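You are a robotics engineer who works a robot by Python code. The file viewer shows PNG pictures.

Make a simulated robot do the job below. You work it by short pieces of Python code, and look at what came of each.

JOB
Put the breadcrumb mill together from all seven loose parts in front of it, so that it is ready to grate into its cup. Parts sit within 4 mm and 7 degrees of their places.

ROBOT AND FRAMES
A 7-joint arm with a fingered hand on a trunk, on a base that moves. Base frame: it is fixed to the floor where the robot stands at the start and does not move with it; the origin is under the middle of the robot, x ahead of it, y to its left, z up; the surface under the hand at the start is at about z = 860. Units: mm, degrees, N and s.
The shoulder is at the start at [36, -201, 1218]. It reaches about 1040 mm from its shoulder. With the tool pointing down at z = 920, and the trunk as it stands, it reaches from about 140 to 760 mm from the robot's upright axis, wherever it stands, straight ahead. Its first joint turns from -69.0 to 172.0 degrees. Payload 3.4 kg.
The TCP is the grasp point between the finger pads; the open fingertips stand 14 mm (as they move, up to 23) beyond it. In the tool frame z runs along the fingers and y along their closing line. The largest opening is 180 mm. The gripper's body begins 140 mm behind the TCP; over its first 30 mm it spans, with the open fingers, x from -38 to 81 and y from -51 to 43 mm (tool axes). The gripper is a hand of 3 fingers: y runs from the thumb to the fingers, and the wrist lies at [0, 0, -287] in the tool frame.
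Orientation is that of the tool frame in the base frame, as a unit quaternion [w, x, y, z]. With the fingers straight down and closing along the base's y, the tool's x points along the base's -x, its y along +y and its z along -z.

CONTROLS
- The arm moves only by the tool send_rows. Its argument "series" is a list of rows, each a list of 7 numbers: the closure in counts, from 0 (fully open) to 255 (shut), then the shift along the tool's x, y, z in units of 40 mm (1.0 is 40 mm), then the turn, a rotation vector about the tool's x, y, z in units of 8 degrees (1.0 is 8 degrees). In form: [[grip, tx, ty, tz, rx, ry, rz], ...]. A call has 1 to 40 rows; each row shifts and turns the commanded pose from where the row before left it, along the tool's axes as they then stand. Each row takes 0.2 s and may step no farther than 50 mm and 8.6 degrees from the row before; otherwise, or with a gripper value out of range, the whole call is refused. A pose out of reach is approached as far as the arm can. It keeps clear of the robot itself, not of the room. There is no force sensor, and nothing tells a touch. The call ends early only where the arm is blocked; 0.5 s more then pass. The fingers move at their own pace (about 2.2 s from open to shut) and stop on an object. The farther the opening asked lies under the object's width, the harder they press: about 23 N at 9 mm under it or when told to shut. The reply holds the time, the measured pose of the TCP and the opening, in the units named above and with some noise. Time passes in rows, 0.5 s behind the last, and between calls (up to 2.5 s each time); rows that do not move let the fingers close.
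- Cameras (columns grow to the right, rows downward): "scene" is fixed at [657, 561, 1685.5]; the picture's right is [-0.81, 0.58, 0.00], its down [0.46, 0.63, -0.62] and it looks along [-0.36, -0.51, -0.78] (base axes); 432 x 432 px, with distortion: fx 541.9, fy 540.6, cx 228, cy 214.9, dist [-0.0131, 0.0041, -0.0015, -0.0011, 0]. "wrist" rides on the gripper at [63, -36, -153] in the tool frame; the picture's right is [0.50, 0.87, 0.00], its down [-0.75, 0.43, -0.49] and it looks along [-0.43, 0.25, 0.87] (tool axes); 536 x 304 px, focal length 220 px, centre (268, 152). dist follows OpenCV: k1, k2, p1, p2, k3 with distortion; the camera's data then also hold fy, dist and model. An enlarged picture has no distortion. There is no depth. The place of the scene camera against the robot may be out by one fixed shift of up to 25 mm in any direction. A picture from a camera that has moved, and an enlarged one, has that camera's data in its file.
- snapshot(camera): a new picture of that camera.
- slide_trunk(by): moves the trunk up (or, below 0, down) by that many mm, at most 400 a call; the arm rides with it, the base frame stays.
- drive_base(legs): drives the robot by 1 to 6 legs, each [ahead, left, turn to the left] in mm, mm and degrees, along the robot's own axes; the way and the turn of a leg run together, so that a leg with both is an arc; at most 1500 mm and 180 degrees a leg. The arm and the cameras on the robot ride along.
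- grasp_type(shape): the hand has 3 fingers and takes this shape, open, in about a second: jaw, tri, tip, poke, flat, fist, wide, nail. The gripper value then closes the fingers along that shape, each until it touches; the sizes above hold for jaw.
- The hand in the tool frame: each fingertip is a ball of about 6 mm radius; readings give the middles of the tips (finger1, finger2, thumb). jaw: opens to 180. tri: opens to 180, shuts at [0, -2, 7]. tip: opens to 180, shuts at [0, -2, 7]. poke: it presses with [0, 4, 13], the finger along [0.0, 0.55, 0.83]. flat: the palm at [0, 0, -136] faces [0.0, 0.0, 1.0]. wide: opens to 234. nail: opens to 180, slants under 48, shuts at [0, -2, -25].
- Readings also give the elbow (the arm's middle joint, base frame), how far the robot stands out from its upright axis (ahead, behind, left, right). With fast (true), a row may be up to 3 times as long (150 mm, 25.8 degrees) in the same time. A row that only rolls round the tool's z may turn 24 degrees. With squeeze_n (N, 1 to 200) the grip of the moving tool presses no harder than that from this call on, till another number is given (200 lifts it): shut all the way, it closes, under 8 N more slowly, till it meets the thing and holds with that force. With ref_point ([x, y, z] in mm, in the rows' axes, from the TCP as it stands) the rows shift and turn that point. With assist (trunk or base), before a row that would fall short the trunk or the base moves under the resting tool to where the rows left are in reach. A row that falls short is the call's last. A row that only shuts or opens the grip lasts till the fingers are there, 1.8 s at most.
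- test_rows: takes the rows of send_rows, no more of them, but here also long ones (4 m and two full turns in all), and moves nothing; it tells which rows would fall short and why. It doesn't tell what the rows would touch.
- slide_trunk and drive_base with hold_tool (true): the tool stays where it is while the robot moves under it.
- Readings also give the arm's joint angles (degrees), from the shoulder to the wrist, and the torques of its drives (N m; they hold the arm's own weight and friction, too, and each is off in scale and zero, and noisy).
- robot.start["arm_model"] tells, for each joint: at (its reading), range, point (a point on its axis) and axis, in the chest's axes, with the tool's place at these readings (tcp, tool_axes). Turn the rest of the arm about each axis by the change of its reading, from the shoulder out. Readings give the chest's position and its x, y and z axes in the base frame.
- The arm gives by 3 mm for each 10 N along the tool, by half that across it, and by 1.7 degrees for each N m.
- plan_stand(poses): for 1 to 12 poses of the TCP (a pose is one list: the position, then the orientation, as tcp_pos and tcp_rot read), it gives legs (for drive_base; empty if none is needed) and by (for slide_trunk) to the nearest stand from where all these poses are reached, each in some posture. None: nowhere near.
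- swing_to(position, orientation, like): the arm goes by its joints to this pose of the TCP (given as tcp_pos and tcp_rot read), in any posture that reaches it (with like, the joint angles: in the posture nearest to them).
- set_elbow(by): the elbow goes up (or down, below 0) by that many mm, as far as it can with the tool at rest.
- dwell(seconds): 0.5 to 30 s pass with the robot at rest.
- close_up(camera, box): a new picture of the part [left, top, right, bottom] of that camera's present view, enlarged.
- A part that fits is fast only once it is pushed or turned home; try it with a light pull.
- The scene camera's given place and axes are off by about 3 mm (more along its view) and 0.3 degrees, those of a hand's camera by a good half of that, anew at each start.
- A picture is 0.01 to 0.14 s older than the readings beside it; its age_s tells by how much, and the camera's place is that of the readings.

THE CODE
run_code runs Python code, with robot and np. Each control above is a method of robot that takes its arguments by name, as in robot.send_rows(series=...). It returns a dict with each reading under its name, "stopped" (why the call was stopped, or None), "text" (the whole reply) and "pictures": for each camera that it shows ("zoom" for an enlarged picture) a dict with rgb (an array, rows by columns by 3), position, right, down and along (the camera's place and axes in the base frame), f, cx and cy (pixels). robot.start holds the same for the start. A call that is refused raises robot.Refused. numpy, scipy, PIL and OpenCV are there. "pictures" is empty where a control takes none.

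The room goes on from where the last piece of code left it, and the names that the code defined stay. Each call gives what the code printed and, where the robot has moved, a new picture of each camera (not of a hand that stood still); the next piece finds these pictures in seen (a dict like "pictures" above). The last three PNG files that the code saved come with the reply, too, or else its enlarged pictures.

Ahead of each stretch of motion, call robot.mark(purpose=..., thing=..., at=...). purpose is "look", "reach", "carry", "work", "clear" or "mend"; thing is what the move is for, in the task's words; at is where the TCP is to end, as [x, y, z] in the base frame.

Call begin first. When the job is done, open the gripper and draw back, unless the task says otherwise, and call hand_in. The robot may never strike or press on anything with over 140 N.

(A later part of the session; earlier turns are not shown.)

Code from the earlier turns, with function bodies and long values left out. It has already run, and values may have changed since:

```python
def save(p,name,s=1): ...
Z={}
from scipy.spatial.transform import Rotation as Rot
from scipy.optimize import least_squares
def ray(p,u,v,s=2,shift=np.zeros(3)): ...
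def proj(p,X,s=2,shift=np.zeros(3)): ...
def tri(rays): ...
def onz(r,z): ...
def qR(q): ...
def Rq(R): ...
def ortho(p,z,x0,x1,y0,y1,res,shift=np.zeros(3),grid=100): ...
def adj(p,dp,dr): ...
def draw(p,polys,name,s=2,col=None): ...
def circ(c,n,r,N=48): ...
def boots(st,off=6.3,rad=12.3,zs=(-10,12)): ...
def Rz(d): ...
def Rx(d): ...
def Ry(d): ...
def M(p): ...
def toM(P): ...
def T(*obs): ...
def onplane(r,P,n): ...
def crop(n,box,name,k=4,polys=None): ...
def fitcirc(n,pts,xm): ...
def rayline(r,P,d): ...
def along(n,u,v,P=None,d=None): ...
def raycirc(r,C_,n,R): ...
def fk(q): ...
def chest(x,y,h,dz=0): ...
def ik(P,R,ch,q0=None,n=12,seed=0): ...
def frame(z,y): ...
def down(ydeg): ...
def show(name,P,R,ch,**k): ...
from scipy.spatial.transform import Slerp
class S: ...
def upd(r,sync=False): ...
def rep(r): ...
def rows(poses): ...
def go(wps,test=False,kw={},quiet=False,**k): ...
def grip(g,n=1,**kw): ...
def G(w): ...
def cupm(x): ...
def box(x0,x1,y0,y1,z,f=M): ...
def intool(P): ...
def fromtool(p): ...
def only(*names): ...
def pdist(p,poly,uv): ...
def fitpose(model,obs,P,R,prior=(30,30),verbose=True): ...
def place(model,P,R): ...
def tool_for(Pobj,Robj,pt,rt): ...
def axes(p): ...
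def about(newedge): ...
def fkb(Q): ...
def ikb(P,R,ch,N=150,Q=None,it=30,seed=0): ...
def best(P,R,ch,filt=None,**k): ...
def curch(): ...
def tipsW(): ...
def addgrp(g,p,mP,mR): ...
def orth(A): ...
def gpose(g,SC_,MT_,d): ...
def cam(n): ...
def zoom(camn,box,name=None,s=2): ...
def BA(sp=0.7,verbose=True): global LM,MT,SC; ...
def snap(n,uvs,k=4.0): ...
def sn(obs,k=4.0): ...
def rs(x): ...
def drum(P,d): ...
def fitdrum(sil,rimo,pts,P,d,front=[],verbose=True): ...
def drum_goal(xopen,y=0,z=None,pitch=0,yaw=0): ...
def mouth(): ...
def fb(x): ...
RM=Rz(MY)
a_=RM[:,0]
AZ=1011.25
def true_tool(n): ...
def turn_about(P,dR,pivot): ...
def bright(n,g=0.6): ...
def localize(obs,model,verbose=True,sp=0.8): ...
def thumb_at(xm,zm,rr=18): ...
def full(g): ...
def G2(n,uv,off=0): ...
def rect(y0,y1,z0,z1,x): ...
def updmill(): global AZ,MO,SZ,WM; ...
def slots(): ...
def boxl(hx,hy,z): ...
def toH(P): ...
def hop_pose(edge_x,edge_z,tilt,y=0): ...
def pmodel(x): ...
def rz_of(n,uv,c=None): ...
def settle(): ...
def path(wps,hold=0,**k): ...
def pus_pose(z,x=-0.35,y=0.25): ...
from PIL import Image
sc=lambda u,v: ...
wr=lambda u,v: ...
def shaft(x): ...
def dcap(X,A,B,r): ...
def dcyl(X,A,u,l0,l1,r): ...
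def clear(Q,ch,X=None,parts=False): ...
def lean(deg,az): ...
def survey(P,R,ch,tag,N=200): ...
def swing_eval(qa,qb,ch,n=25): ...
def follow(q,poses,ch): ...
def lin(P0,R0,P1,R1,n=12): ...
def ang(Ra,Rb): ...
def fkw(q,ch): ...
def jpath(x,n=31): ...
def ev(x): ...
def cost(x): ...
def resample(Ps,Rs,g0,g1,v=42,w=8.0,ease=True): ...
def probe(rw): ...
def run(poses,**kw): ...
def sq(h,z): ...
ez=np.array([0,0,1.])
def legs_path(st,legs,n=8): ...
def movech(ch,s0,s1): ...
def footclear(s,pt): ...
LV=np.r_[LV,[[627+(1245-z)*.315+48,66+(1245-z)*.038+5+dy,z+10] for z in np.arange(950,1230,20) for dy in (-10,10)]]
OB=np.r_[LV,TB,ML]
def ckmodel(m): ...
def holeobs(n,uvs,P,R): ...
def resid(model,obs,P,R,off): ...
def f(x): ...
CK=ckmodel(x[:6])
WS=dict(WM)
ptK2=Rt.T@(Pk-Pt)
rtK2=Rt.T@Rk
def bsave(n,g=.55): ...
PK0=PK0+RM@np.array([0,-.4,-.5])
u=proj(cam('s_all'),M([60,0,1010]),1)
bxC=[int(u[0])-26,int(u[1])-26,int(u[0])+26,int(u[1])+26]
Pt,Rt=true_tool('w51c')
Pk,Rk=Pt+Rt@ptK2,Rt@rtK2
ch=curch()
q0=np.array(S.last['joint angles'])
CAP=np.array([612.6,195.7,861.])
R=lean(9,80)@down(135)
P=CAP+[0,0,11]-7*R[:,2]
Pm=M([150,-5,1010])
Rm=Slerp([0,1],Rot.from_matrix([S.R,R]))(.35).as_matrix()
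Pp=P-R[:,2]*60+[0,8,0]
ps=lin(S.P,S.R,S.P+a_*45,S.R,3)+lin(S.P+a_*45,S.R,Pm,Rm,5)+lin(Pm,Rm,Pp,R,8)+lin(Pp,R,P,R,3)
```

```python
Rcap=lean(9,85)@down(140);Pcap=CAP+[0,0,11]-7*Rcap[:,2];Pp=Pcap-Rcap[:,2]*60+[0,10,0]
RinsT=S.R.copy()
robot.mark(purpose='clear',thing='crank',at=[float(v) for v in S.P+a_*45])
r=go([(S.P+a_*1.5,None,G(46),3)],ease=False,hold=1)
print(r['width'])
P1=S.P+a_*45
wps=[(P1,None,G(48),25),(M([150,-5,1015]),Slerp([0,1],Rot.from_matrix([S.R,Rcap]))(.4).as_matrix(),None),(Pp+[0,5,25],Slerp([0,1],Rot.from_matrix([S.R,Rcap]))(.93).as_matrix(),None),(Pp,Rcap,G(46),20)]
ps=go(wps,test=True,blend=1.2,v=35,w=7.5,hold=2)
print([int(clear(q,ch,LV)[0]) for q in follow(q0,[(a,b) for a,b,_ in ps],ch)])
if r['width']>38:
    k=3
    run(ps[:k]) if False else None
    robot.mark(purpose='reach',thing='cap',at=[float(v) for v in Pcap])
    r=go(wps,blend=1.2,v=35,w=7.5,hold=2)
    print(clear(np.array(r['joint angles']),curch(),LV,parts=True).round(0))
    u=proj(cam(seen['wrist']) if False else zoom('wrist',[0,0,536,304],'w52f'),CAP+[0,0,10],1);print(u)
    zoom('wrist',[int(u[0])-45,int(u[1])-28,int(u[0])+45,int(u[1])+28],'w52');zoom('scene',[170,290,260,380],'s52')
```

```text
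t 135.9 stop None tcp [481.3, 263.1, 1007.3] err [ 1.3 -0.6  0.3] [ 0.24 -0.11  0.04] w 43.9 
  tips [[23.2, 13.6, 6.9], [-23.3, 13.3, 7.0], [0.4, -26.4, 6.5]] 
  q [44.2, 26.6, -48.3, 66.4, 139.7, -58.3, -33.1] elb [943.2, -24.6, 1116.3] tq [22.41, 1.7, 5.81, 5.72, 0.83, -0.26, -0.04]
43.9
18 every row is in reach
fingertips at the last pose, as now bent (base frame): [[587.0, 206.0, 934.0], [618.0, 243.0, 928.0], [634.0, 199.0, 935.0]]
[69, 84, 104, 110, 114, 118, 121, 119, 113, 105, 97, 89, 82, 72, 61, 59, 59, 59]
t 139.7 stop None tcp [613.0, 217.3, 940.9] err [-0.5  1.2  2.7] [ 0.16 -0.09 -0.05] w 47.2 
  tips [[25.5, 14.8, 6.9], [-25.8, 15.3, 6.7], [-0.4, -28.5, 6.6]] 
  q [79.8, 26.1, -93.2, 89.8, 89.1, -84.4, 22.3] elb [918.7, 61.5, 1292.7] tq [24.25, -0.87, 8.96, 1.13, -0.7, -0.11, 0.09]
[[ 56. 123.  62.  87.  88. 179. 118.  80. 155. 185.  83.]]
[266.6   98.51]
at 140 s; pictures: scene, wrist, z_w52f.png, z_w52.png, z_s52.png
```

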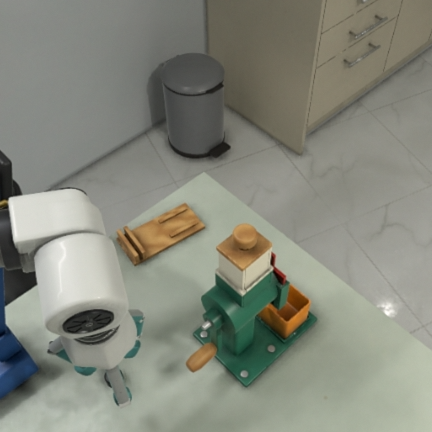

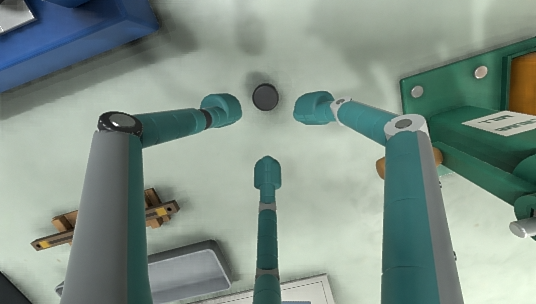

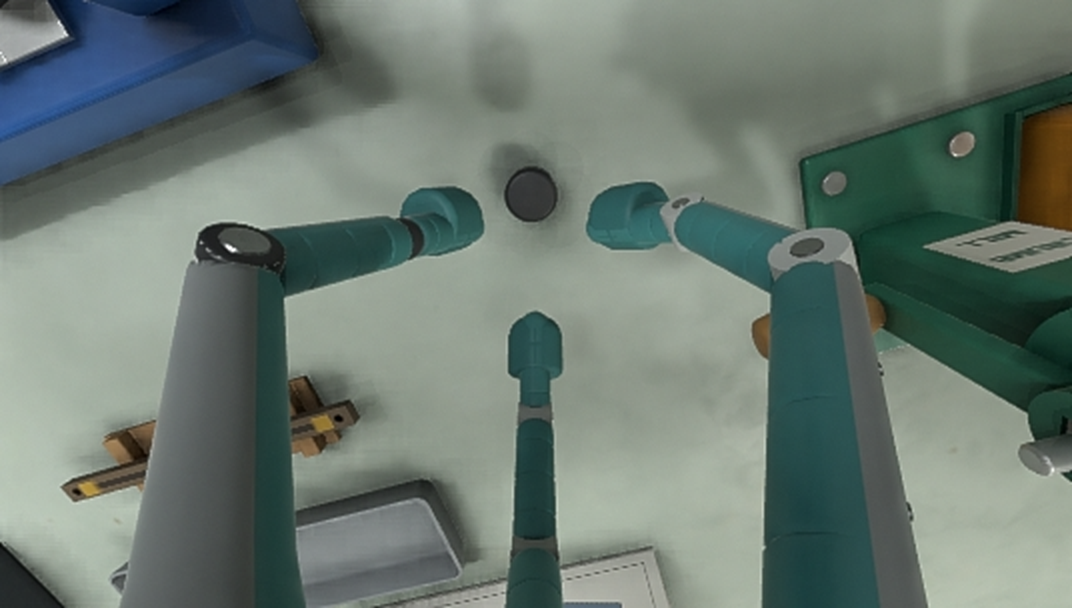

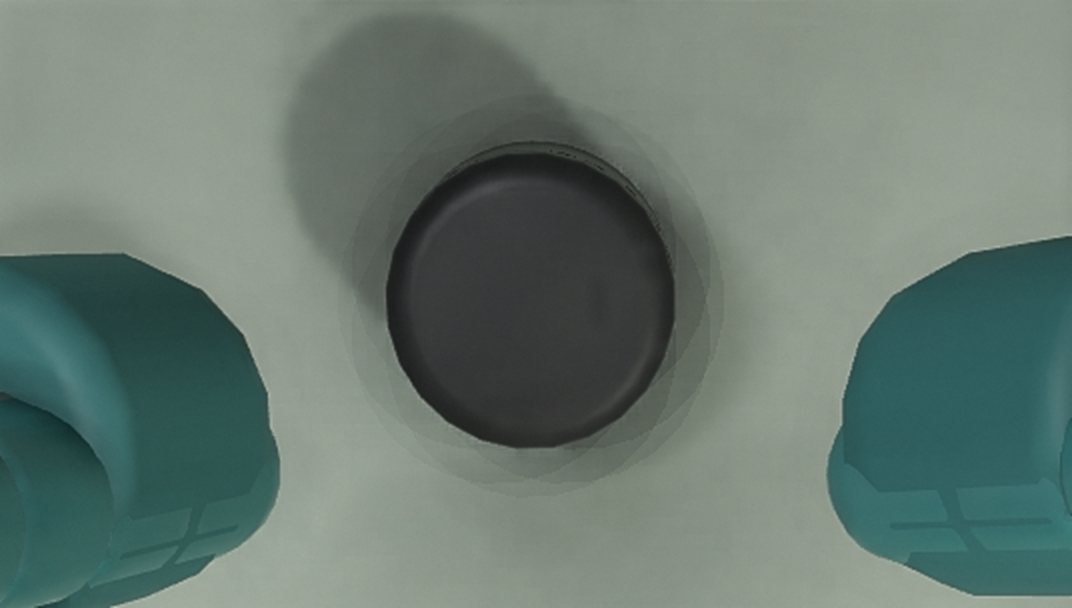

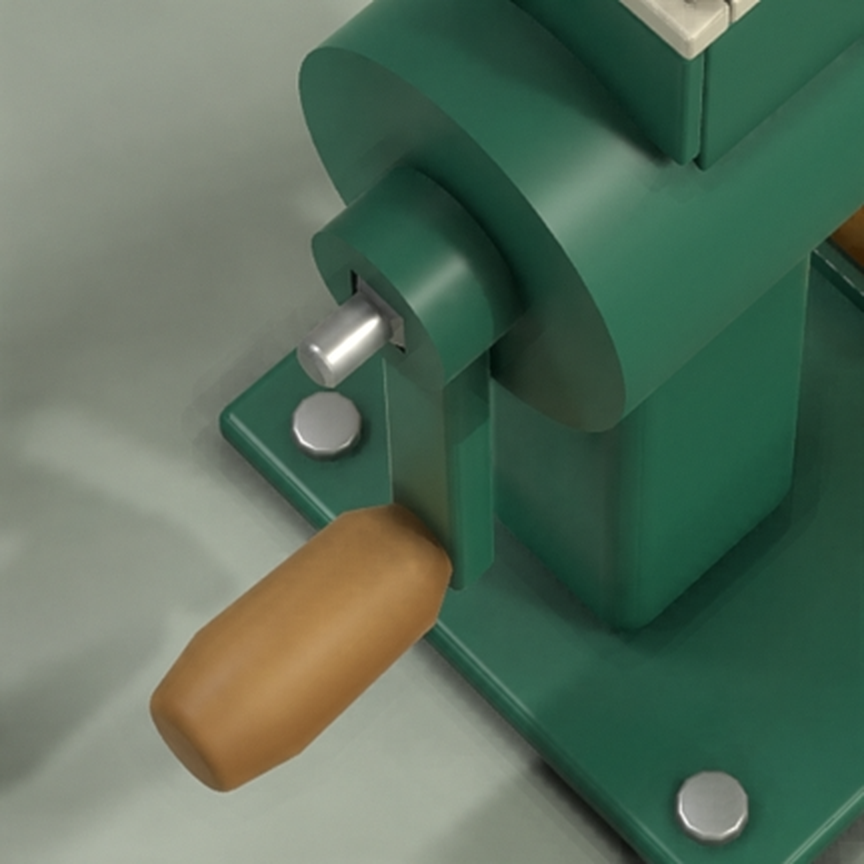

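```python
import cv2
def capmodel(Rr,H,f=2.2):
    return np.concatenate([circ(np.array([0,0,0.]),ez,Rr,72)]+[circ(np.array([0,0,H-f+f*np.sin(t)]),ez,Rr-f+f*np.cos(t),72) for t in np.linspace(0,np.pi/2,4)])
def sil(c,W):
    uv=proj(c,W,2).astype(np.float32);return cv2.convexHull(uv)[:,0].astype(float),uv
from scipy.spatial import ConvexHull
def sild(c,W,uvs):
    uv=proj(c,W,2);e=ConvexHull(uv).equations;sc_=((W.mean(0)-c['position'])@c['along'])/(2*c['f'])
    return (np.array(uvs,float)@e[:,:2].T+e[:,2]).max(1)*sc_
im=Z['s_cap']['rgb'];Image.fromarray(im).resize((864,864),Image.LANCZOS).save('o1.png')
g=im.astype(float).mean(2);m_=(g<70).astype(np.uint8);n_,lab=cv2.connectedComponents(m_);u=proj(cam('s_cap'),CAP+[0,0,5],1);print(u)
ct=max(cv2.findContours(m_,cv2.RETR_EXTERNAL,cv2.CHAIN_APPROX_NONE)[0],key=cv2.contourArea)[:,0];print(len(ct),(ct[::len(ct)//14]*2+1).tolist())
```

```text
[219.92 226.25]
351 [[425, 325], [375, 343], [331, 387], [317, 437], [331, 487], [353, 533], [393, 569], [443, 575], [493, 559], [535, 513], [549, 463], [531, 425], [519, 377], [477, 335], [427, 325]]
at 140 s; pictures: o1.png
```

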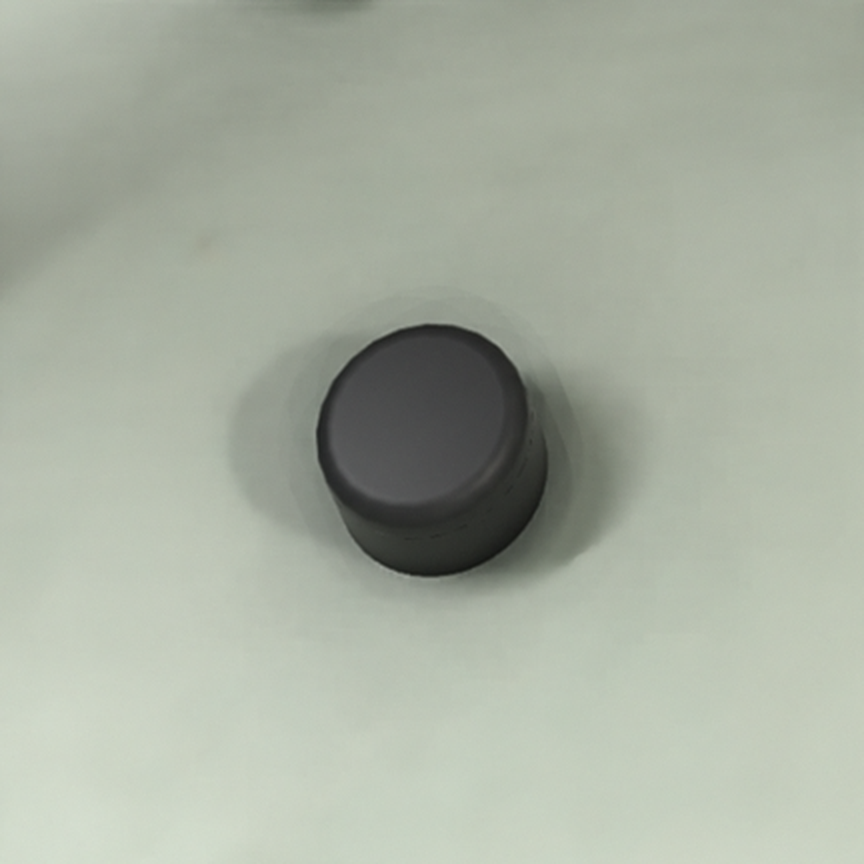

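```python
oc={'s_cap':[(425,324),(375,342),(330,386),(316,437),(330,488),(352,534),(392,570),(443,576),(494,560),(536,514),(549,463),(520,376),(478,334)],
'w43c':[(322,335),(335,260),(400,175),(510,132),(610,157),(690,200),(725,300),(710,390),(620,500),(530,531),(455,513),(390,467),(340,410)],
'w52':[(386,297),(402,235),(450,172),(540,141),(610,163),(660,225),(675,305),(655,375),(590,434),(525,448),(450,420),(400,360)]}
cc={n:cam(n) for n in oc}
def f(x):
    W=capmodel(x[3],x[4])+x[:3];o=[]
    for n,off in (('s_cap',np.zeros(3)),('w43c',x[5:8]),('w52',x[8:11])): o+=list(sild(cc[n],W-off,oc[n]))
    return np.r_[np.array(o)/.12,x[5:11]/.7,(x[2]-860.5)/.5]
s=least_squares(f,np.r_[CAP,13,19,np.zeros(6)],loss='soft_l1');print(s.x.round(2),(s.fun*.12).round(1),np.sqrt(np.diag(np.linalg.inv(s.jac.T@s.jac))).round(2))
CAP=s.x[:3].copy();CR,CH=s.x[3:5];print(true_tool('w52')[0]+s.x[8:11]-S.P)
```

```text
[613.34 196.43 860.33  13.32  19.45  -0.07   0.45  -0.06   0.47   0.41   0.01] [ 0.  -0.2  0.1  0.1  0.  -0.1 -0.  -0.2  0.1  0.   0.1 -0.1 -0.1 -0.   0.2  0.   0.  -0.1  0.1 -0.1 -0.   0.   0.2  0.1 -0.1 -0.3  0.1 -0.1 -0.
 -0.   0.1  0.  -0.  -0.  -0.   0.1 -0.1  0.  -0.   0.1 -0.   0.1  0.1  0.  -0. ] [0.06 0.22 0.46 0.05 0.35 0.28 0.23 0.54 0.1  0.28 0.57]
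[0.04 0.63 3.07]
at 140 s; pictures: none, as the robot has not moved
```

```python
Pcap=np.array([613.3,196.2,871.8])-7*Rcap[:,2]
robot.mark(purpose='reach',thing='cap',at=[float(v) for v in Pcap])
r=go([(Pcap+[0,2,24],Rcap,G(42),25),(Pcap+[0,-0.4,-0.5],Rcap,G(38),12)],blend=.6,hold=2)
print(clear(np.array(r['joint angles']),curch(),LV,parts=True).round(0))
zoom('wrist',[193,85,343,170],'w53')
Pt,Rt=true_tool('w53');tp=np.array(r['fingertips'])@Rt.T+Pt;print(tp.round(1),Pt-S.P)
def capl(P,R): return [circ(P,R[:,2],CR),circ(P+R[:,2]*(CH-2.2),R[:,2],CR),circ(P+R[:,2]*CH,R[:,2],CR-2.2)]
draw(cam('w53'),capl(CAP,np.eye(3))+[x[None] for x in tp],'o1.png');only('o1.png')
```

```text
t 141.4 stop None tcp [612.7, 197.1, 878.5] err [-0.7  0.2  0.3] [ 0.16 -0.09 -0.05] w 38.7 
  tips [[23.0, 13.0, 8.2], [-21.9, 13.2, 8.0], [0.4, -24.8, 7.1]] 
  q [75.2, 25.9, -96.2, 90.1, 84.8, -79.4, 23.5] elb [920.5, 57.4, 1260.9] tq [23.58, -1.52, 8.46, 1.56, -0.76, 0.08, -0.03]
[[ 39. 105.  43.  67.  73. 172. 106.  78. 150. 171.  71.]]
[[588.3 186.1 873. ]
 [617.  220.2 867.5]
 [631.8 179.3 874.6]] [-0.21 -0.4   1.13]
at 141 s; pictures: scene, wrist, z_w53.png, o1.png
```

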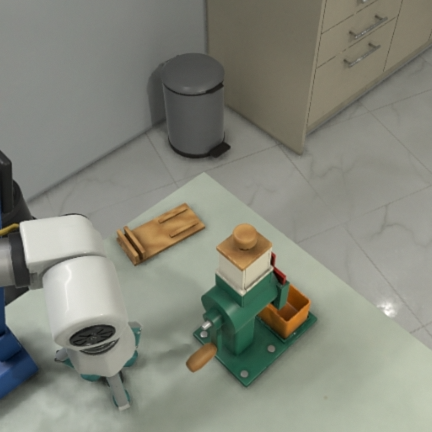

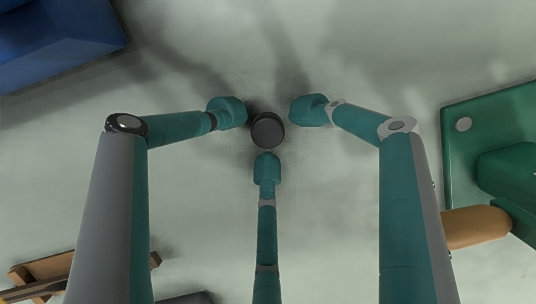

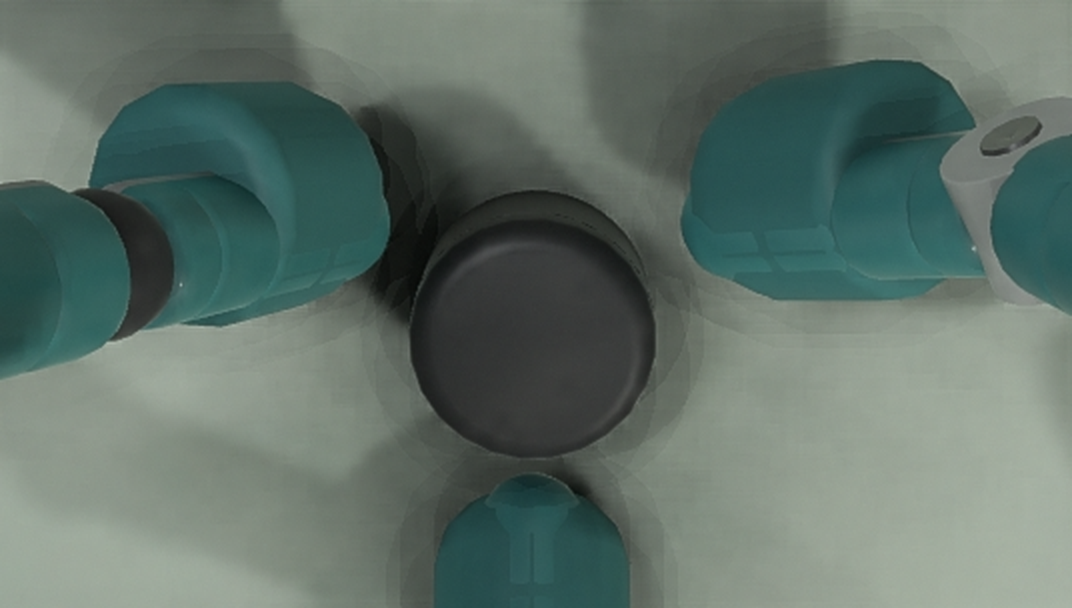

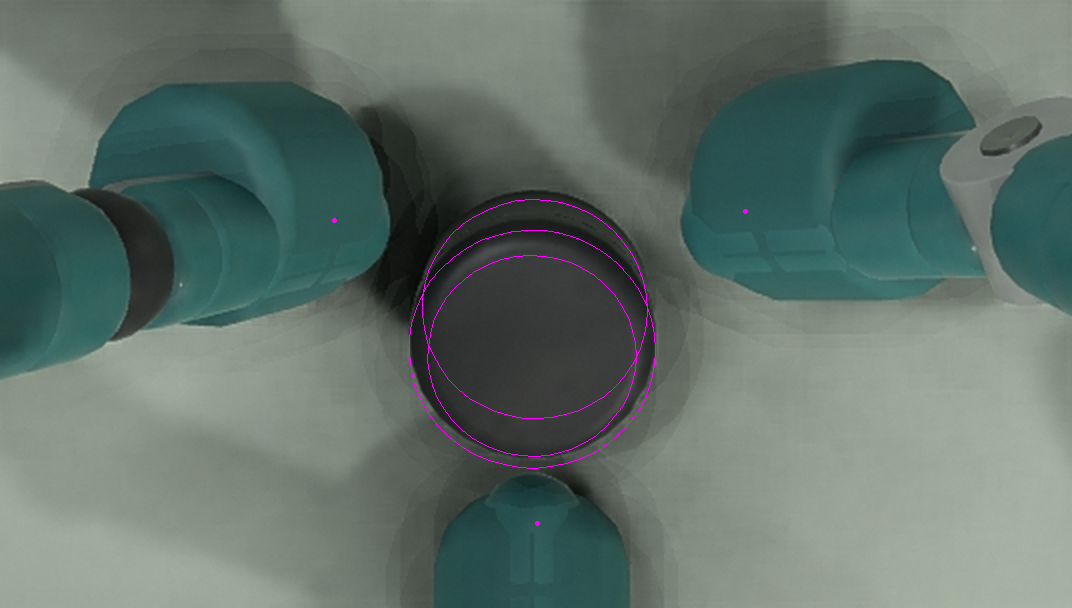

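```python
r=grip(255)
zoom('wrist',[218,100,318,157],'w54')
Pt,Rt=true_tool('w54');ptC=Rt.T@(np.r_[Pt[:2]+Rt[:2,2]*7+[0,-1.6],CAP[2]]-Pt);rtC=Rt.T@np.eye(3);print(ptC)
draw(cam('w54'),capl(Pt+Rt@ptC,np.eye(3)),'o1.png')
# insertion pose: cap axis along +a, tool y as near as can be to the crank insertion's
zc=rtC[:,2]
Rci=Rot.align_vectors([a_,RinsT[:,1]],[zc,[0,1,0]],weights=[1e4,1])[0].as_matrix()
Pci=M([95,0,AZ-.3])-Rci@ptC;print(Pci,Rci.round(2),(Pci-287*Rci[:,2]).round(0))
sl=Slerp([0,1],Rot.from_matrix([S.R,Rci]))
wps=[(S.P+[0,3,22],None,None,14),(S.P+[-3,20,80],sl(.12).as_matrix(),None),(M([150,-8,1012]),sl(.65).as_matrix(),None),(Pci+a_*12,Rci,None),(Pci,Rci,None,12)]
ps=go(wps,test=True,blend=1.2,v=35,w=7.5,hold=2)
ch=curch();q0=np.array(r['joint angles']);qs=follow(q0,[(a,b) for a,b,_ in ps],ch)
print([int(clear(q,ch,OB[np.r_[:len(LV)]])[0]) for q in qs],qs[-1].round(0),clear(qs[-1],ch,OB,parts=True).round(0));only('z_w54.png','o1.png')
```

```text
t 142.7 stop None tcp [612.6, 197.2, 878.7] err [-0.8  0.3  0.5] [ 0.16 -0.09 -0.05] w 23.0 
  tips [[15.4, 9.1, 7.2], [-13.5, 9.2, 7.6], [0.2, -12.9, 5.3]] 
  q [75.2, 25.9, -96.2, 90.1, 84.8, -79.3, 23.5] elb [920.5, 57.4, 1260.9] tq [23.5, -1.07, 8.22, 1.47, -0.56, -0.01, 0.07]
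[-0.34  0.07 19.4 ]
[ 529.76  275.46 1008.99] [[ 0.19 -0.21 -0.96]
 [-0.45  0.85 -0.28]
 [ 0.87  0.48  0.07]] [805. 356. 990.]
19 every row is in reach
fingertips at the last pose, as now bent (base frame): [[524.0, 274.0, 1028.0], [518.0, 288.0, 1002.0], [528.0, 263.0, 1004.0]]
Traceback (most recent call last):
  File "code137", line 13, in <module>
    print([int(clear(q,ch,OB[np.r_[:len(LV)]])[0]) for q in qs],qs[-1].round(0),clear(qs[-1],ch,OB,parts=True).round(0));only('z_w54.png','o1.png')
               ~~~~~^^^^^^^^^^^^^^^^^^^^^^^^^^
  File "code101", line 18, in clear
    c,A=ch;p,r,pts,axs=fkb(np.atleast_2d(Q));pts=pts@A.T+c;axs=axs@A.T;p=p@A.T+c;r=A@r
                       ~~~^^^^^^^^^^^^^^^^^^
  File "code29", line 7, in fkb
    th=np.radians(Q[:,i]-AT[i])[:,None,None];Ri=np.eye(3)+np.sin(th)*KX[i]+(1-np.cos(th))*KK[i]
                  ~~~~~~^~~~~~
TypeError: unsupported operand type(s) for -: 'NoneType' and 'float'
at 143 s; pictures: scene, wrist, z_w54.png, o1.png
```

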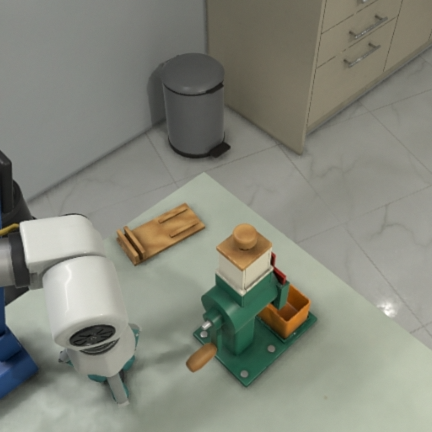

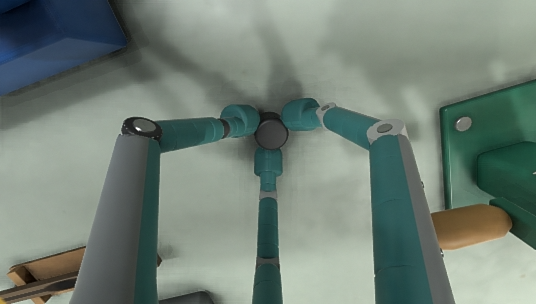

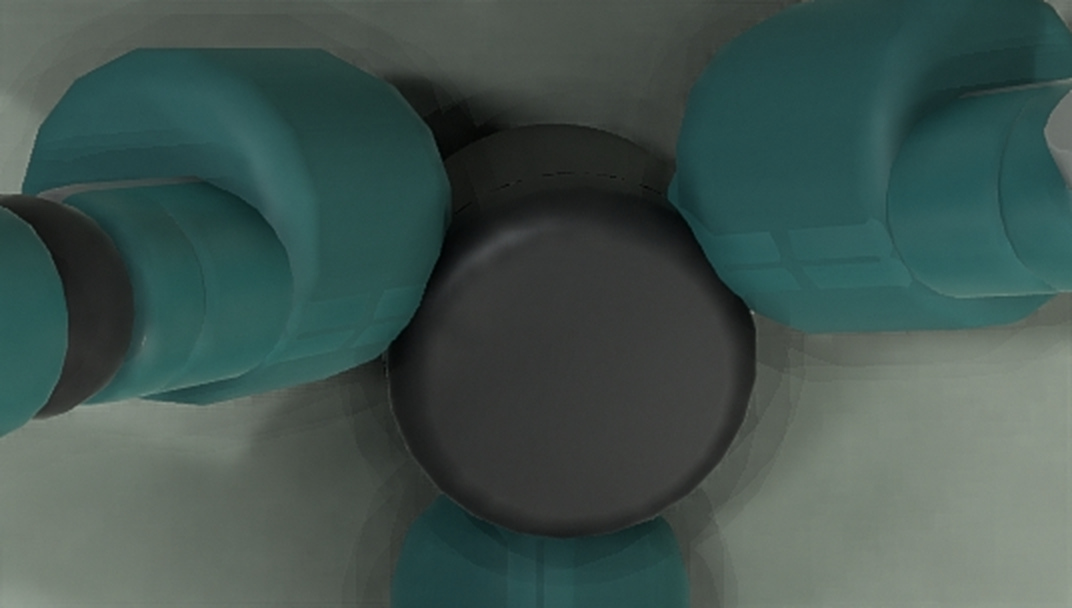

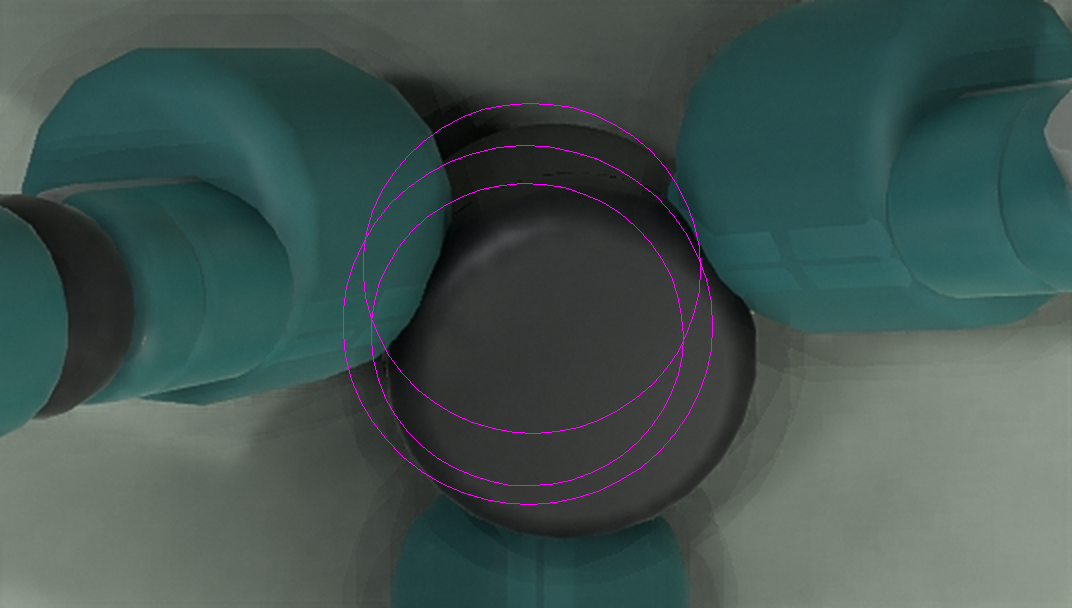

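```python
CM=capmodel(CR,CH)
def fitcap(obs,P,R,prior=(3,6)):
    cs={n:cam(n) for n in obs};mid=np.array([0,0,CH/2])
    def pose(x):
        r=R@Rot.from_rotvec(np.radians([x[3],x[4],0])).as_matrix();return P+R@mid+x[:3]-r@mid,r
    def f(x):
        p,r=pose(x);W=CM@r.T+p
        return np.r_[np.concatenate([sild(cs[n],W,obs[n]) for n in obs])/.12,x[:3]/prior[0],x[3:]/prior[1]]
    s=least_squares(f,np.zeros(5),loss='soft_l1');print('dx',s.x.round(2),(s.fun[:-5]*.12).round(1),'sd',np.sqrt(np.diag(np.linalg.inv(s.jac.T@s.jac))).round(2));return pose(s.x)
o54={'w54':[(450,158),(500,133),(560,124),(620,136),(670,162),(386,360),(400,430),(440,487),(500,526),(565,538),(630,526),(700,485),(745,410),(756,340)]}
Pq,Rq_=fitcap(o54,Pt+Rt@ptC,np.eye(3));print(Pq,Rq_[:,2])
ptC=Rt.T@(Pq-Pt);rtC=Rt.T@Rq_;zc=rtC[:,2];print(ptC,zc,np.degrees(np.arccos(-zc[2])))
Rci=Rot.align_vectors([a_,RinsT[:,1]],[zc,[0,1,0]],weights=[1e4,1])[0].as_matrix()
Pci=M([95,0,AZ-.3])-Rci@ptC;print(Pci,Rci.round(2),(Pci-287*Rci[:,2]).round(0))
sl=Slerp([0,1],Rot.from_matrix([S.R,Rci]))
wps=[(S.P+[0,3,22],None,None,14),(S.P+[-3,20,80],sl(.12).as_matrix(),None),(M([150,-8,1012]),sl(.65).as_matrix(),None),(Pci+a_*12,Rci,None),(Pci,Rci,None,12)]
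ps=go(wps,test=True,blend=1.2,v=35,w=7.5,hold=2)
qs=[q for q in follow(q0,[(a,b) for a,b,_ in ps],ch) if q is not None]
print(len(qs),[int(clear(q,ch,LV)[0]) for q in qs],qs[-1].round(0))
Q,m,pts=ikb(Pci,Rci,ch,N=200);k=np.where(Q[:,5]<0)[0];k=k[np.argsort(Q[k,2])]
for i in k[::5]: print(' alt',Q[i].round(0),clear(Q[i],ch,OB,parts=True).round(0),pts[i,3].round(0))
draw(bright('w54'),capl(Pq,Rq_),'o1.png')
```

```text
dx [-2.25  2.16  1.42 -4.71 -4.03] [ 0.1 -0.  -0.1 -0.1  0.2 -0.  -0.  -0.   0.   0.  -0.1  0.  -0.1  0.1] sd [0.1  0.28 0.9  1.28 0.91]
[611.43 195.32 861.8 ] [-0.07  0.08  0.99]
[-0.18  2.02 17.75] [ 0.11  0.02 -0.99] 6.2837916011615915
[ 528.72  271.62 1007.39] [[ 0.18 -0.11 -0.98]
 [-0.46  0.87 -0.18]
 [ 0.87  0.48  0.1 ]] [809. 324. 978.]
19 every row is in reach
fingertips at the last pose, as now bent (base frame): [[523.0, 271.0, 1027.0], [518.0, 285.0, 1001.0], [525.0, 260.0, 1002.0]]
19 [42, 45, 54, 72, 80, 89, 100, 110, 119, 128, 133, 134, 133, 126, 107, 92, 90, 90, 90] [ 51.  20. -46.  39. 144. -83. -42.]
 alt [  71.   11. -145.   17. -123.  -95.  -62.] [[ 82.  13.  92.  96.  71.  75.  31.  75. 118.  64.  69.]] [ 836.   50. 1206.]
 alt [  70.   13. -129.   20. -139.  -92.  -61.] [[ 83.  13.  92. 100.  80.  85.  31.  75. 118.  64.  69.]] [ 847.   50. 1207.]
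 alt [  67.   17. -102.   25. -164.  -87.  -58.] [[ 86.  16.  94. 101.  98. 106.  31.  75. 118.  64.  69.]] [ 870.   45. 1200.]
 alt [  67.   17. -102.   25. -164.  -87.  -58.] [[ 86.  16.  94. 101.  98. 106.  31.  75. 118.  64.  69.]] [ 870.   45. 1200.]
 alt [ 58.  21. -68.  34. 164. -83. -49.] [[ 93.  14.  99.  81. 105. 126.  31.  75. 118.  64.  69.]] [ 898.   27. 1170.]
 alt [ 45.  16. -25.  43. 125. -87. -36.] [[103.  22.  97.  52.  68. 110.  31.  75. 118.  64.  69.]] [ 883.  -11. 1112.]
 alt [ 43.  12. -13.  45. 113. -91. -33.] [[105.  24.  92.  46.  49.  96.  31.  75. 118.  64.  69.]] [ 865.  -20. 1099.]
 alt [  44.   -4.   27.   46.   73. -108.  -32.] [[105.  24.  76.  -4. -18.  41.  31.  75. 118.  64.  69.]] [ 782.  -23. 1100.]
 alt [  48.   -8.   40.   44.   60. -113.  -35.] [[104.  23.  77. -16. -31.  26.  31.  75. 118.  64.  69.]] [ 762.  -14. 1116.]
 alt [  71.    1.  147.   18.  -55. -105.  -62.] [[ 82.  13.  92.  64.  37.  49.  31.  75. 118.  64.  69.]] [ 808.   48. 1207.]
at 143 s; pictures: scene, wrist, o1.png
```

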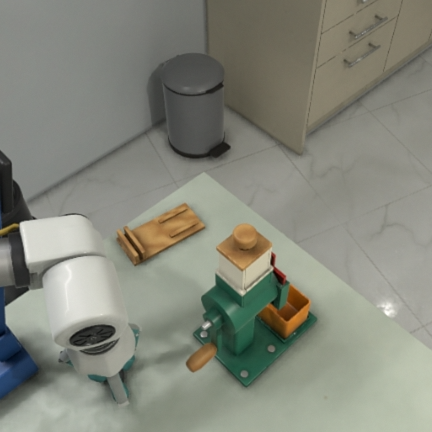

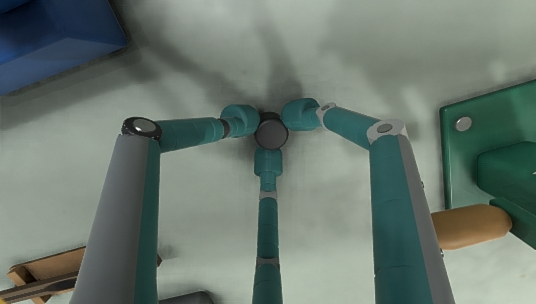

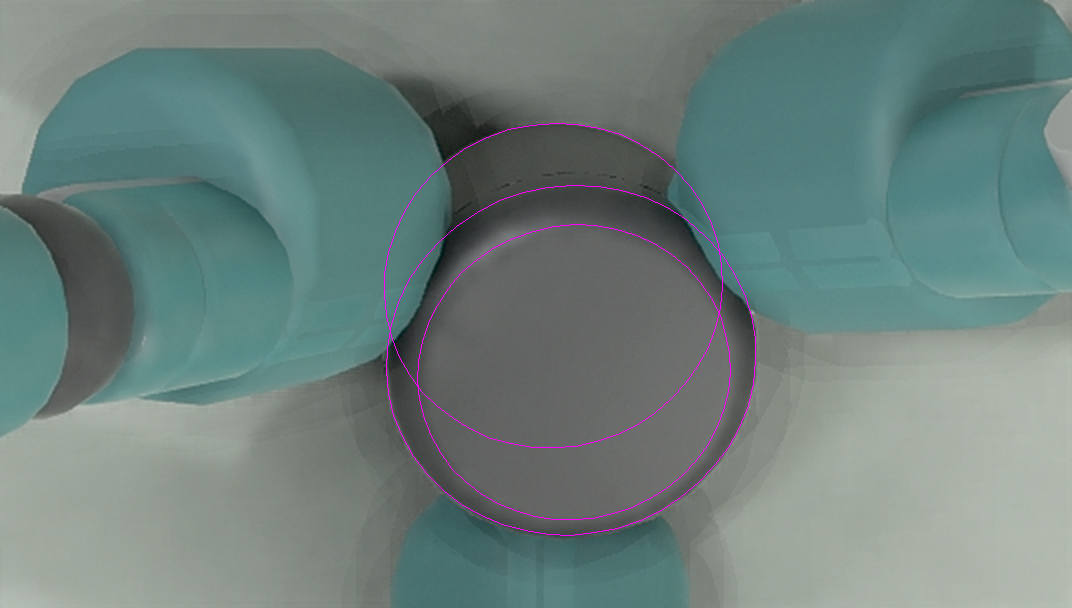

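```python
robot.mark(purpose='carry',thing='cap',at=[float(v) for v in M([82,0,1010])])
r=go([(S.P+[0,3,20],None,None,14),(S.P+[-3,22,75],None,None)],blend=1,v=35,hold=1)
zoom('wrist',[218,100,318,157],'w55');bsave('w55',.6)
Pt,Rt=true_tool('w55');draw(bright('w55'),capl(Pt+Rt@ptC,Rt@rtC),'o1.png');only('b_w55.png','o1.png')
```

```text
t 144.2 stop None tcp [609.5, 219.1, 954.8] err [-0.9  0.2  1.6] [ 0.16 -0.09 -0.05] w 22.9 
  tips [[14.6, 10.4, 7.2], [-15.6, 6.8, 7.2], [0.2, -12.9, 5.3]] 
  q [81.5, 25.9, -93.2, 89.7, 90.6, -85.0, 22.4] elb [919.2, 64.4, 1298.5] tq [25.07, -1.38, 8.63, 0.64, -0.51, -0.14, -0.04]
at 144 s; pictures: scene, wrist, z_w55.png, b_w55.png, o1.png
```

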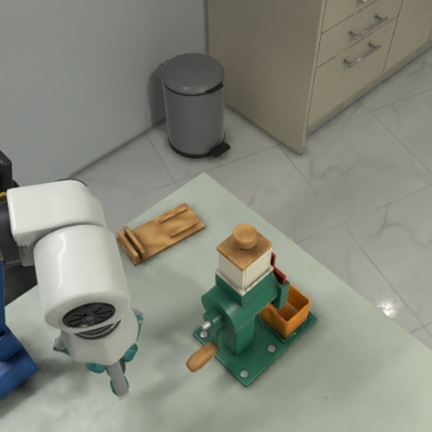

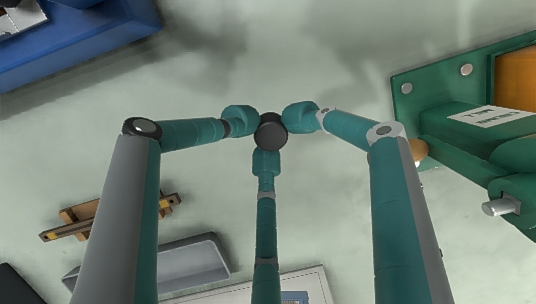

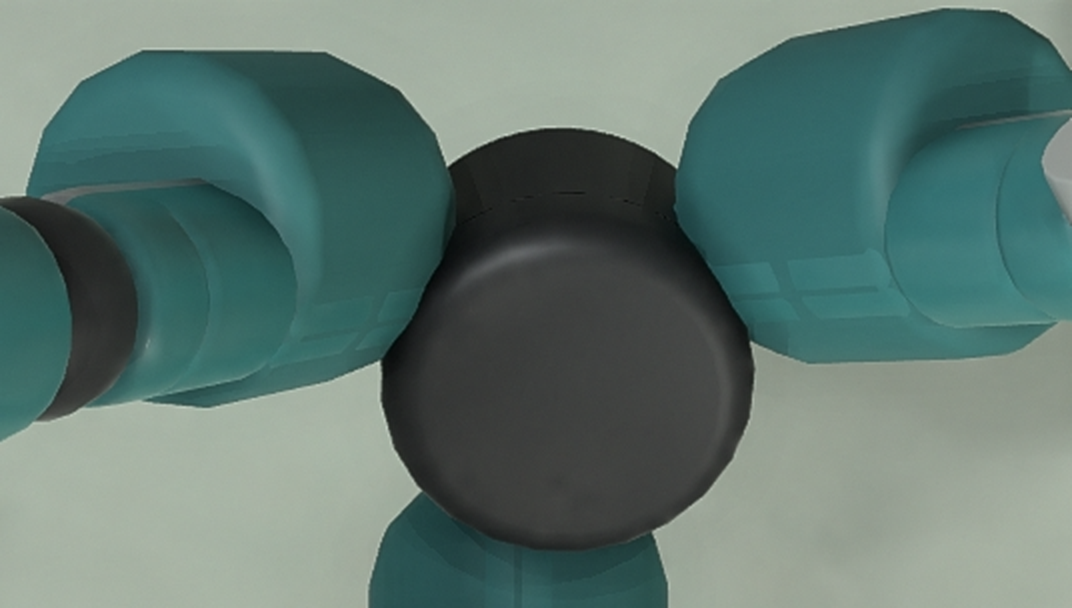

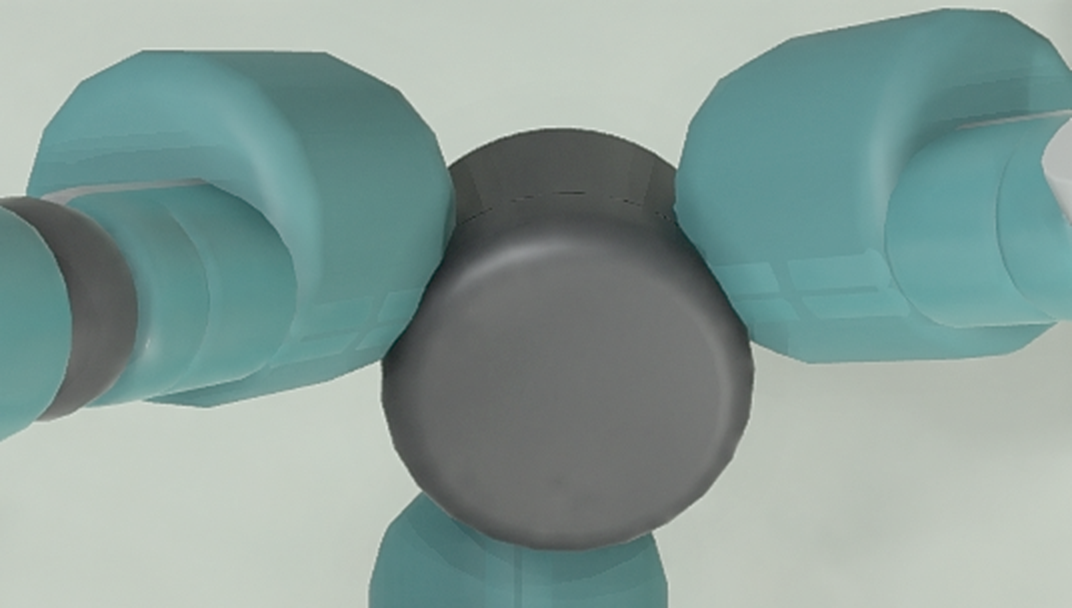

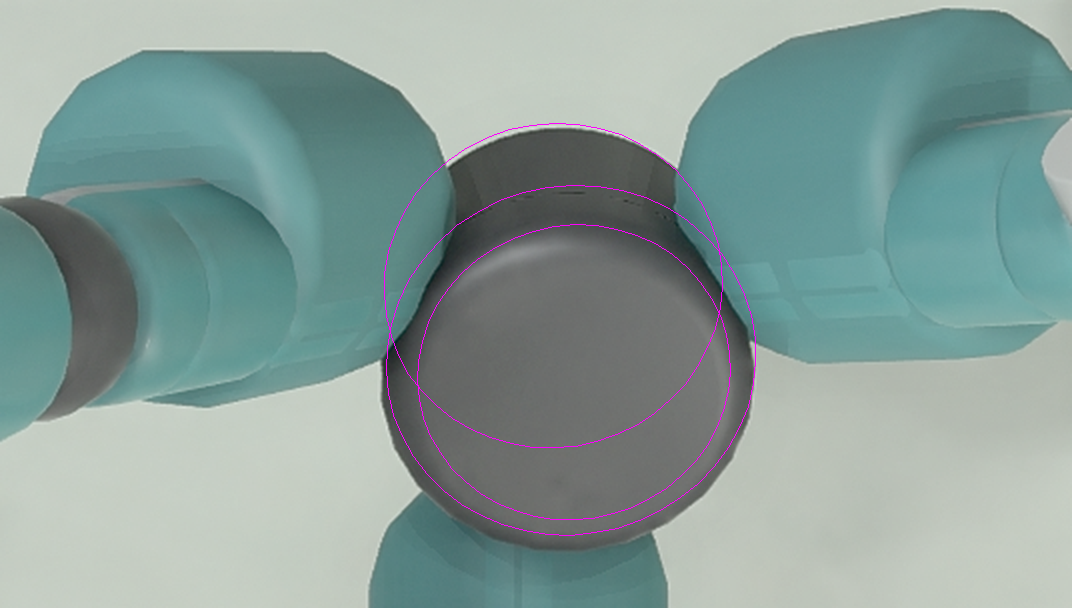

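```python
o55={'w55':[(450,163),(500,136),(565,127),(620,136),(675,167),(381,390),(395,445),(440,510),(495,541),(570,551),(635,538),(705,492),(745,420),(755,370)]}
Pq,Rq_=fitcap(o55,Pt+Rt@ptC,Rt@rtC)
ptC=Rt.T@(Pq-Pt);rtC=Rt.T@Rq_;zc=rtC[:,2];print(ptC,zc,np.degrees(np.arccos(-zc[2])))
q0=np.array(S.last['joint angles']);ch=curch()
for roll in (0,60,-60):
    yv=Rot.from_rotvec(np.radians(roll)*a_).as_matrix()@RinsT[:,1]
    Rci=Rot.align_vectors([a_,yv],[zc,[0,1,0]],weights=[1e4,1])[0].as_matrix()
    Pci=M([92,0,AZ-.3])-Rci@ptC;sl=Slerp([0,1],Rot.from_matrix([S.R,Rci]))
    wps=[(M([150,-8,1012]),sl(.6).as_matrix(),None),(Pci+a_*12,Rci,None),(Pci,Rci,None,12)]
    ps=path(wps,blend=1.2,v=35,w=7.5,hold=2)
    qs=[q for q in follow(q0,[(a,b) for a,b,_ in ps],ch) if q is not None]
    print(roll,(Pci-287*Rci[:,2]).round(0),int(ang(S.R,Rci)),len(ps),len(qs),[int(clear(q,ch,OB)[0]) for q in qs],qs[-1].round(0),'cam',(RM.T@Rci@[63,-36,0]).round(0))
```

```text
dx [ 0.13  0.36  1.55 -4.05  2.63] [-0.   0.  -0.1  0.   0.1 -0.  -0.1  0.2  0.1 -0.  -0.  -0.  -0.1  0.1] sd [0.1  0.34 1.03 1.86 0.77]
[ 0.47  1.91 16.21] [ 0.02  0.03 -1.  ] 2.112097618825819
0 [809. 309. 998.] 90 17 17 [66, 69, 74, 78, 86, 96, 105, 111, 118, 113, 100, 79, 59, 42, 42, 42, 42] [ 48.  25. -48.  53. 143. -73. -38.] cam [  1. -62.  38.]
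60 [ 807.  321. 1000.] 102 19 19 [60, 60, 60, 60, 62, 69, 76, 82, 88, 91, 83, 76, 70, 62, 56, 44, 44, 44, 44] [ 49.  22. -44.  49. 138. -78. -97.] cam [  1. -64. -35.]
-60 [ 810.  301. 1009.] 106 19 19 [65, 61, 61, 66, 74, 85, 92, 94, 90, 85, 80, 76, 70, 63, 60, 52, 52, 52, 52] [ 51.  29. -57.  57. 150. -67.  21.] cam [ 1.  2. 73.]
at 144 s; pictures: none, as the robot has not moved
```

```python
yv=Rot.from_rotvec(np.radians(60)*a_).as_matrix()@RinsT[:,1]
Rci=Rot.align_vectors([a_,yv],[zc,[0,1,0]],weights=[1e4,1])[0].as_matrix()
Pci=M([92,-.3,AZ-1.0])-Rci@ptC;sl=Slerp([0,1],Rot.from_matrix([S.R,Rci]))
wps=[(M([155,-8,1015]),sl(.6).as_matrix(),None),(Pci+a_*14,Rci,None),(Pci,Rci,None,12)]
go(wps,test=True,blend=1.2,v=35,w=7.5,hold=2)
r=go(wps,blend=1.2,v=35,w=7.5,hold=2)
print(clear(np.array(r['joint angles']),curch(),OB,parts=True).round(0))
zoom('wrist',[193,65,343,170],'w56');zoom('wrist',[218,95,318,157],'w56c')
u=proj(cam('s_all'),M([86,0,1008]),1);bxD=[int(u[0])-32,int(u[1])-32,int(u[0])+32,int(u[1])+32];zoom('scene',bxD,'s56')
Pt,Rt=true_tool('w56');Pq,Rq_=Pt+Rt@ptC,Rt@rtC;print(toM(Pq))
SH2=shaft([0,-.3,-.5,10,63.8,77.3]);lm2=[SH2['tip'],SH2['tip2'],SH2['sq'],WS['face'],circ(M([63.8,0,AZ-.6]),a_,14)]
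draw(bright('w56'),capl(Pq,Rq_)+lm2,'o1.png');draw(cam('s56'),capl(Pq,Rq_)+lm2,'o2.png');bsave('w56c',.6);only('o1.png','o2.png','b_w56c.png')
```

```text
19 every row is in reach
fingertips at the last pose, as now bent (base frame): [[520.0, 258.0, 1018.0], [515.0, 287.0, 1014.0], [519.0, 272.0, 995.0]]
t 148.1 stop None tcp [522.8, 273.4, 1007.8] err [-1.2  0.7  0.8] [-0.03  0.04  0.07] w 22.1 
  tips [[14.4, 10.2, 6.9], [-13.0, 8.5, 7.3], [0.5, -13.6, 6.3]] 
  q [47.9, 22.6, -42.3, 51.0, 136.7, -77.2, -95.4] elb [919.6, -8.4, 1131.3] tq [23.22, 1.3, 4.17, 6.43, 0.85, 0.0, 0.02]
[[129.  47. 118.  73. 100. 145.  55.  65. 113. 111.  58.]]
[  91.38    0.6  1010.96]
at 148 s; pictures: scene, wrist, o1.png, o2.png, b_w56c.png
```

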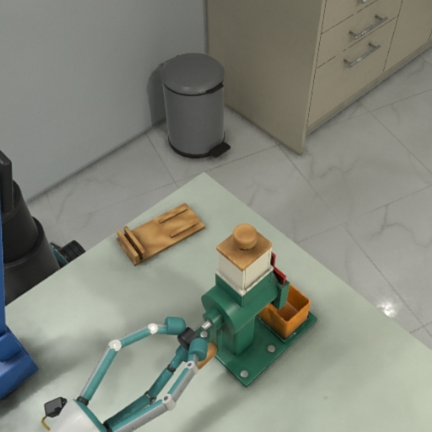

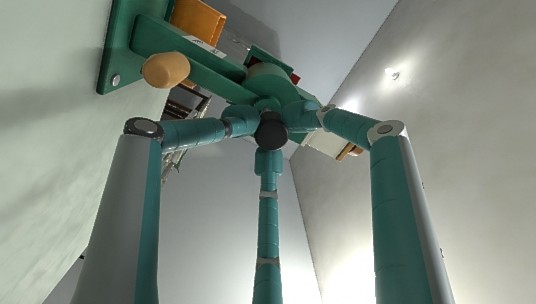

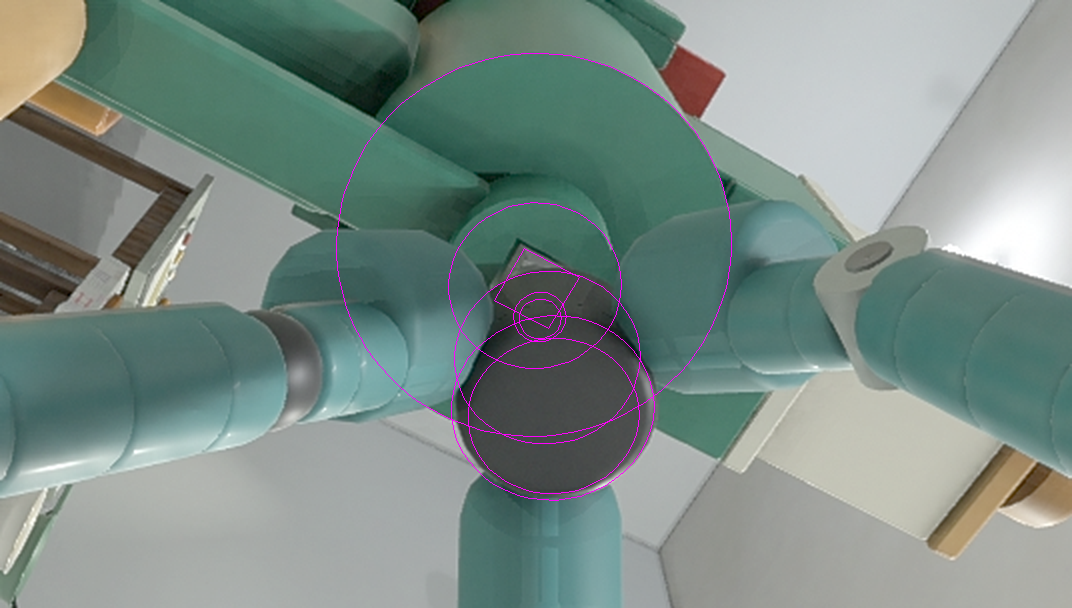

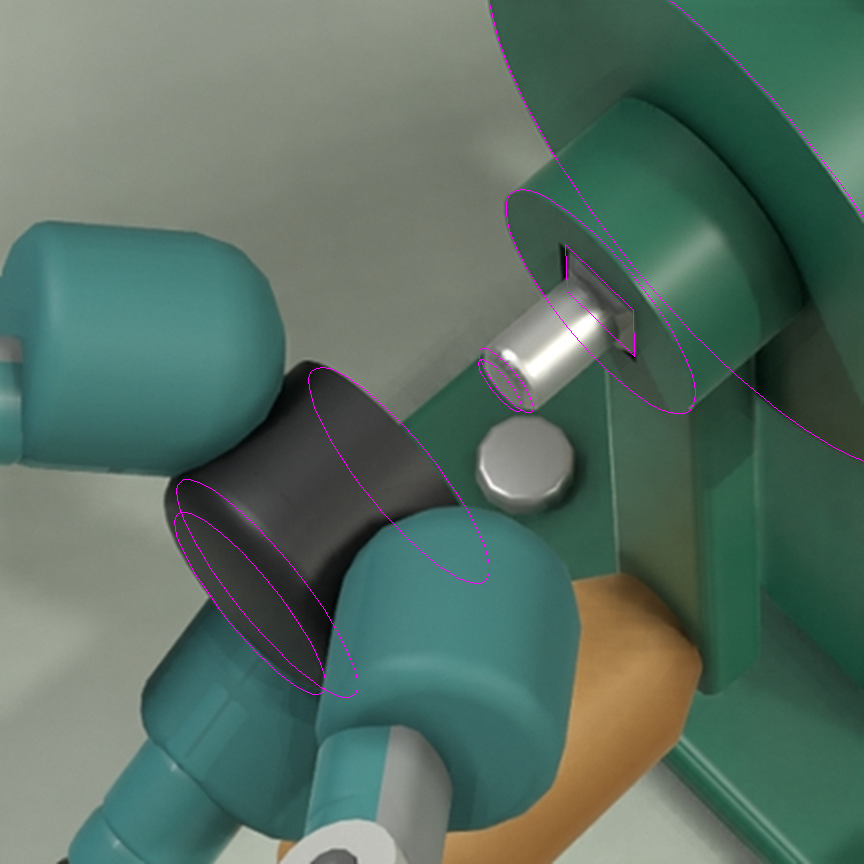

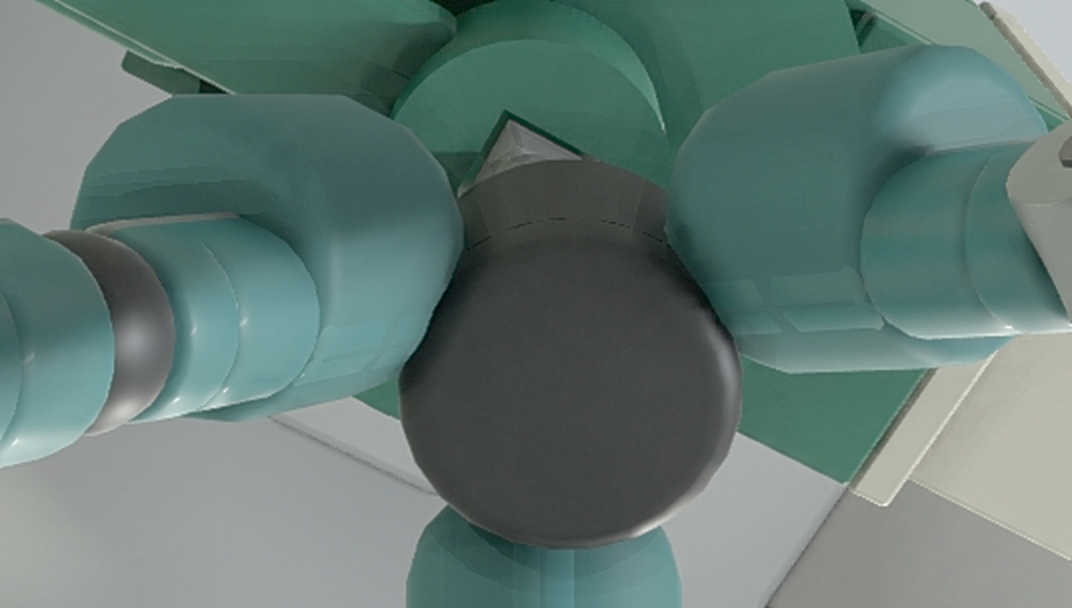

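```python
bsave('w56',.6);bsave('s56',.7);only('b_w56.png','b_s56.png')
```

```text
at 148 s; pictures: b_w56.png, b_s56.png
```

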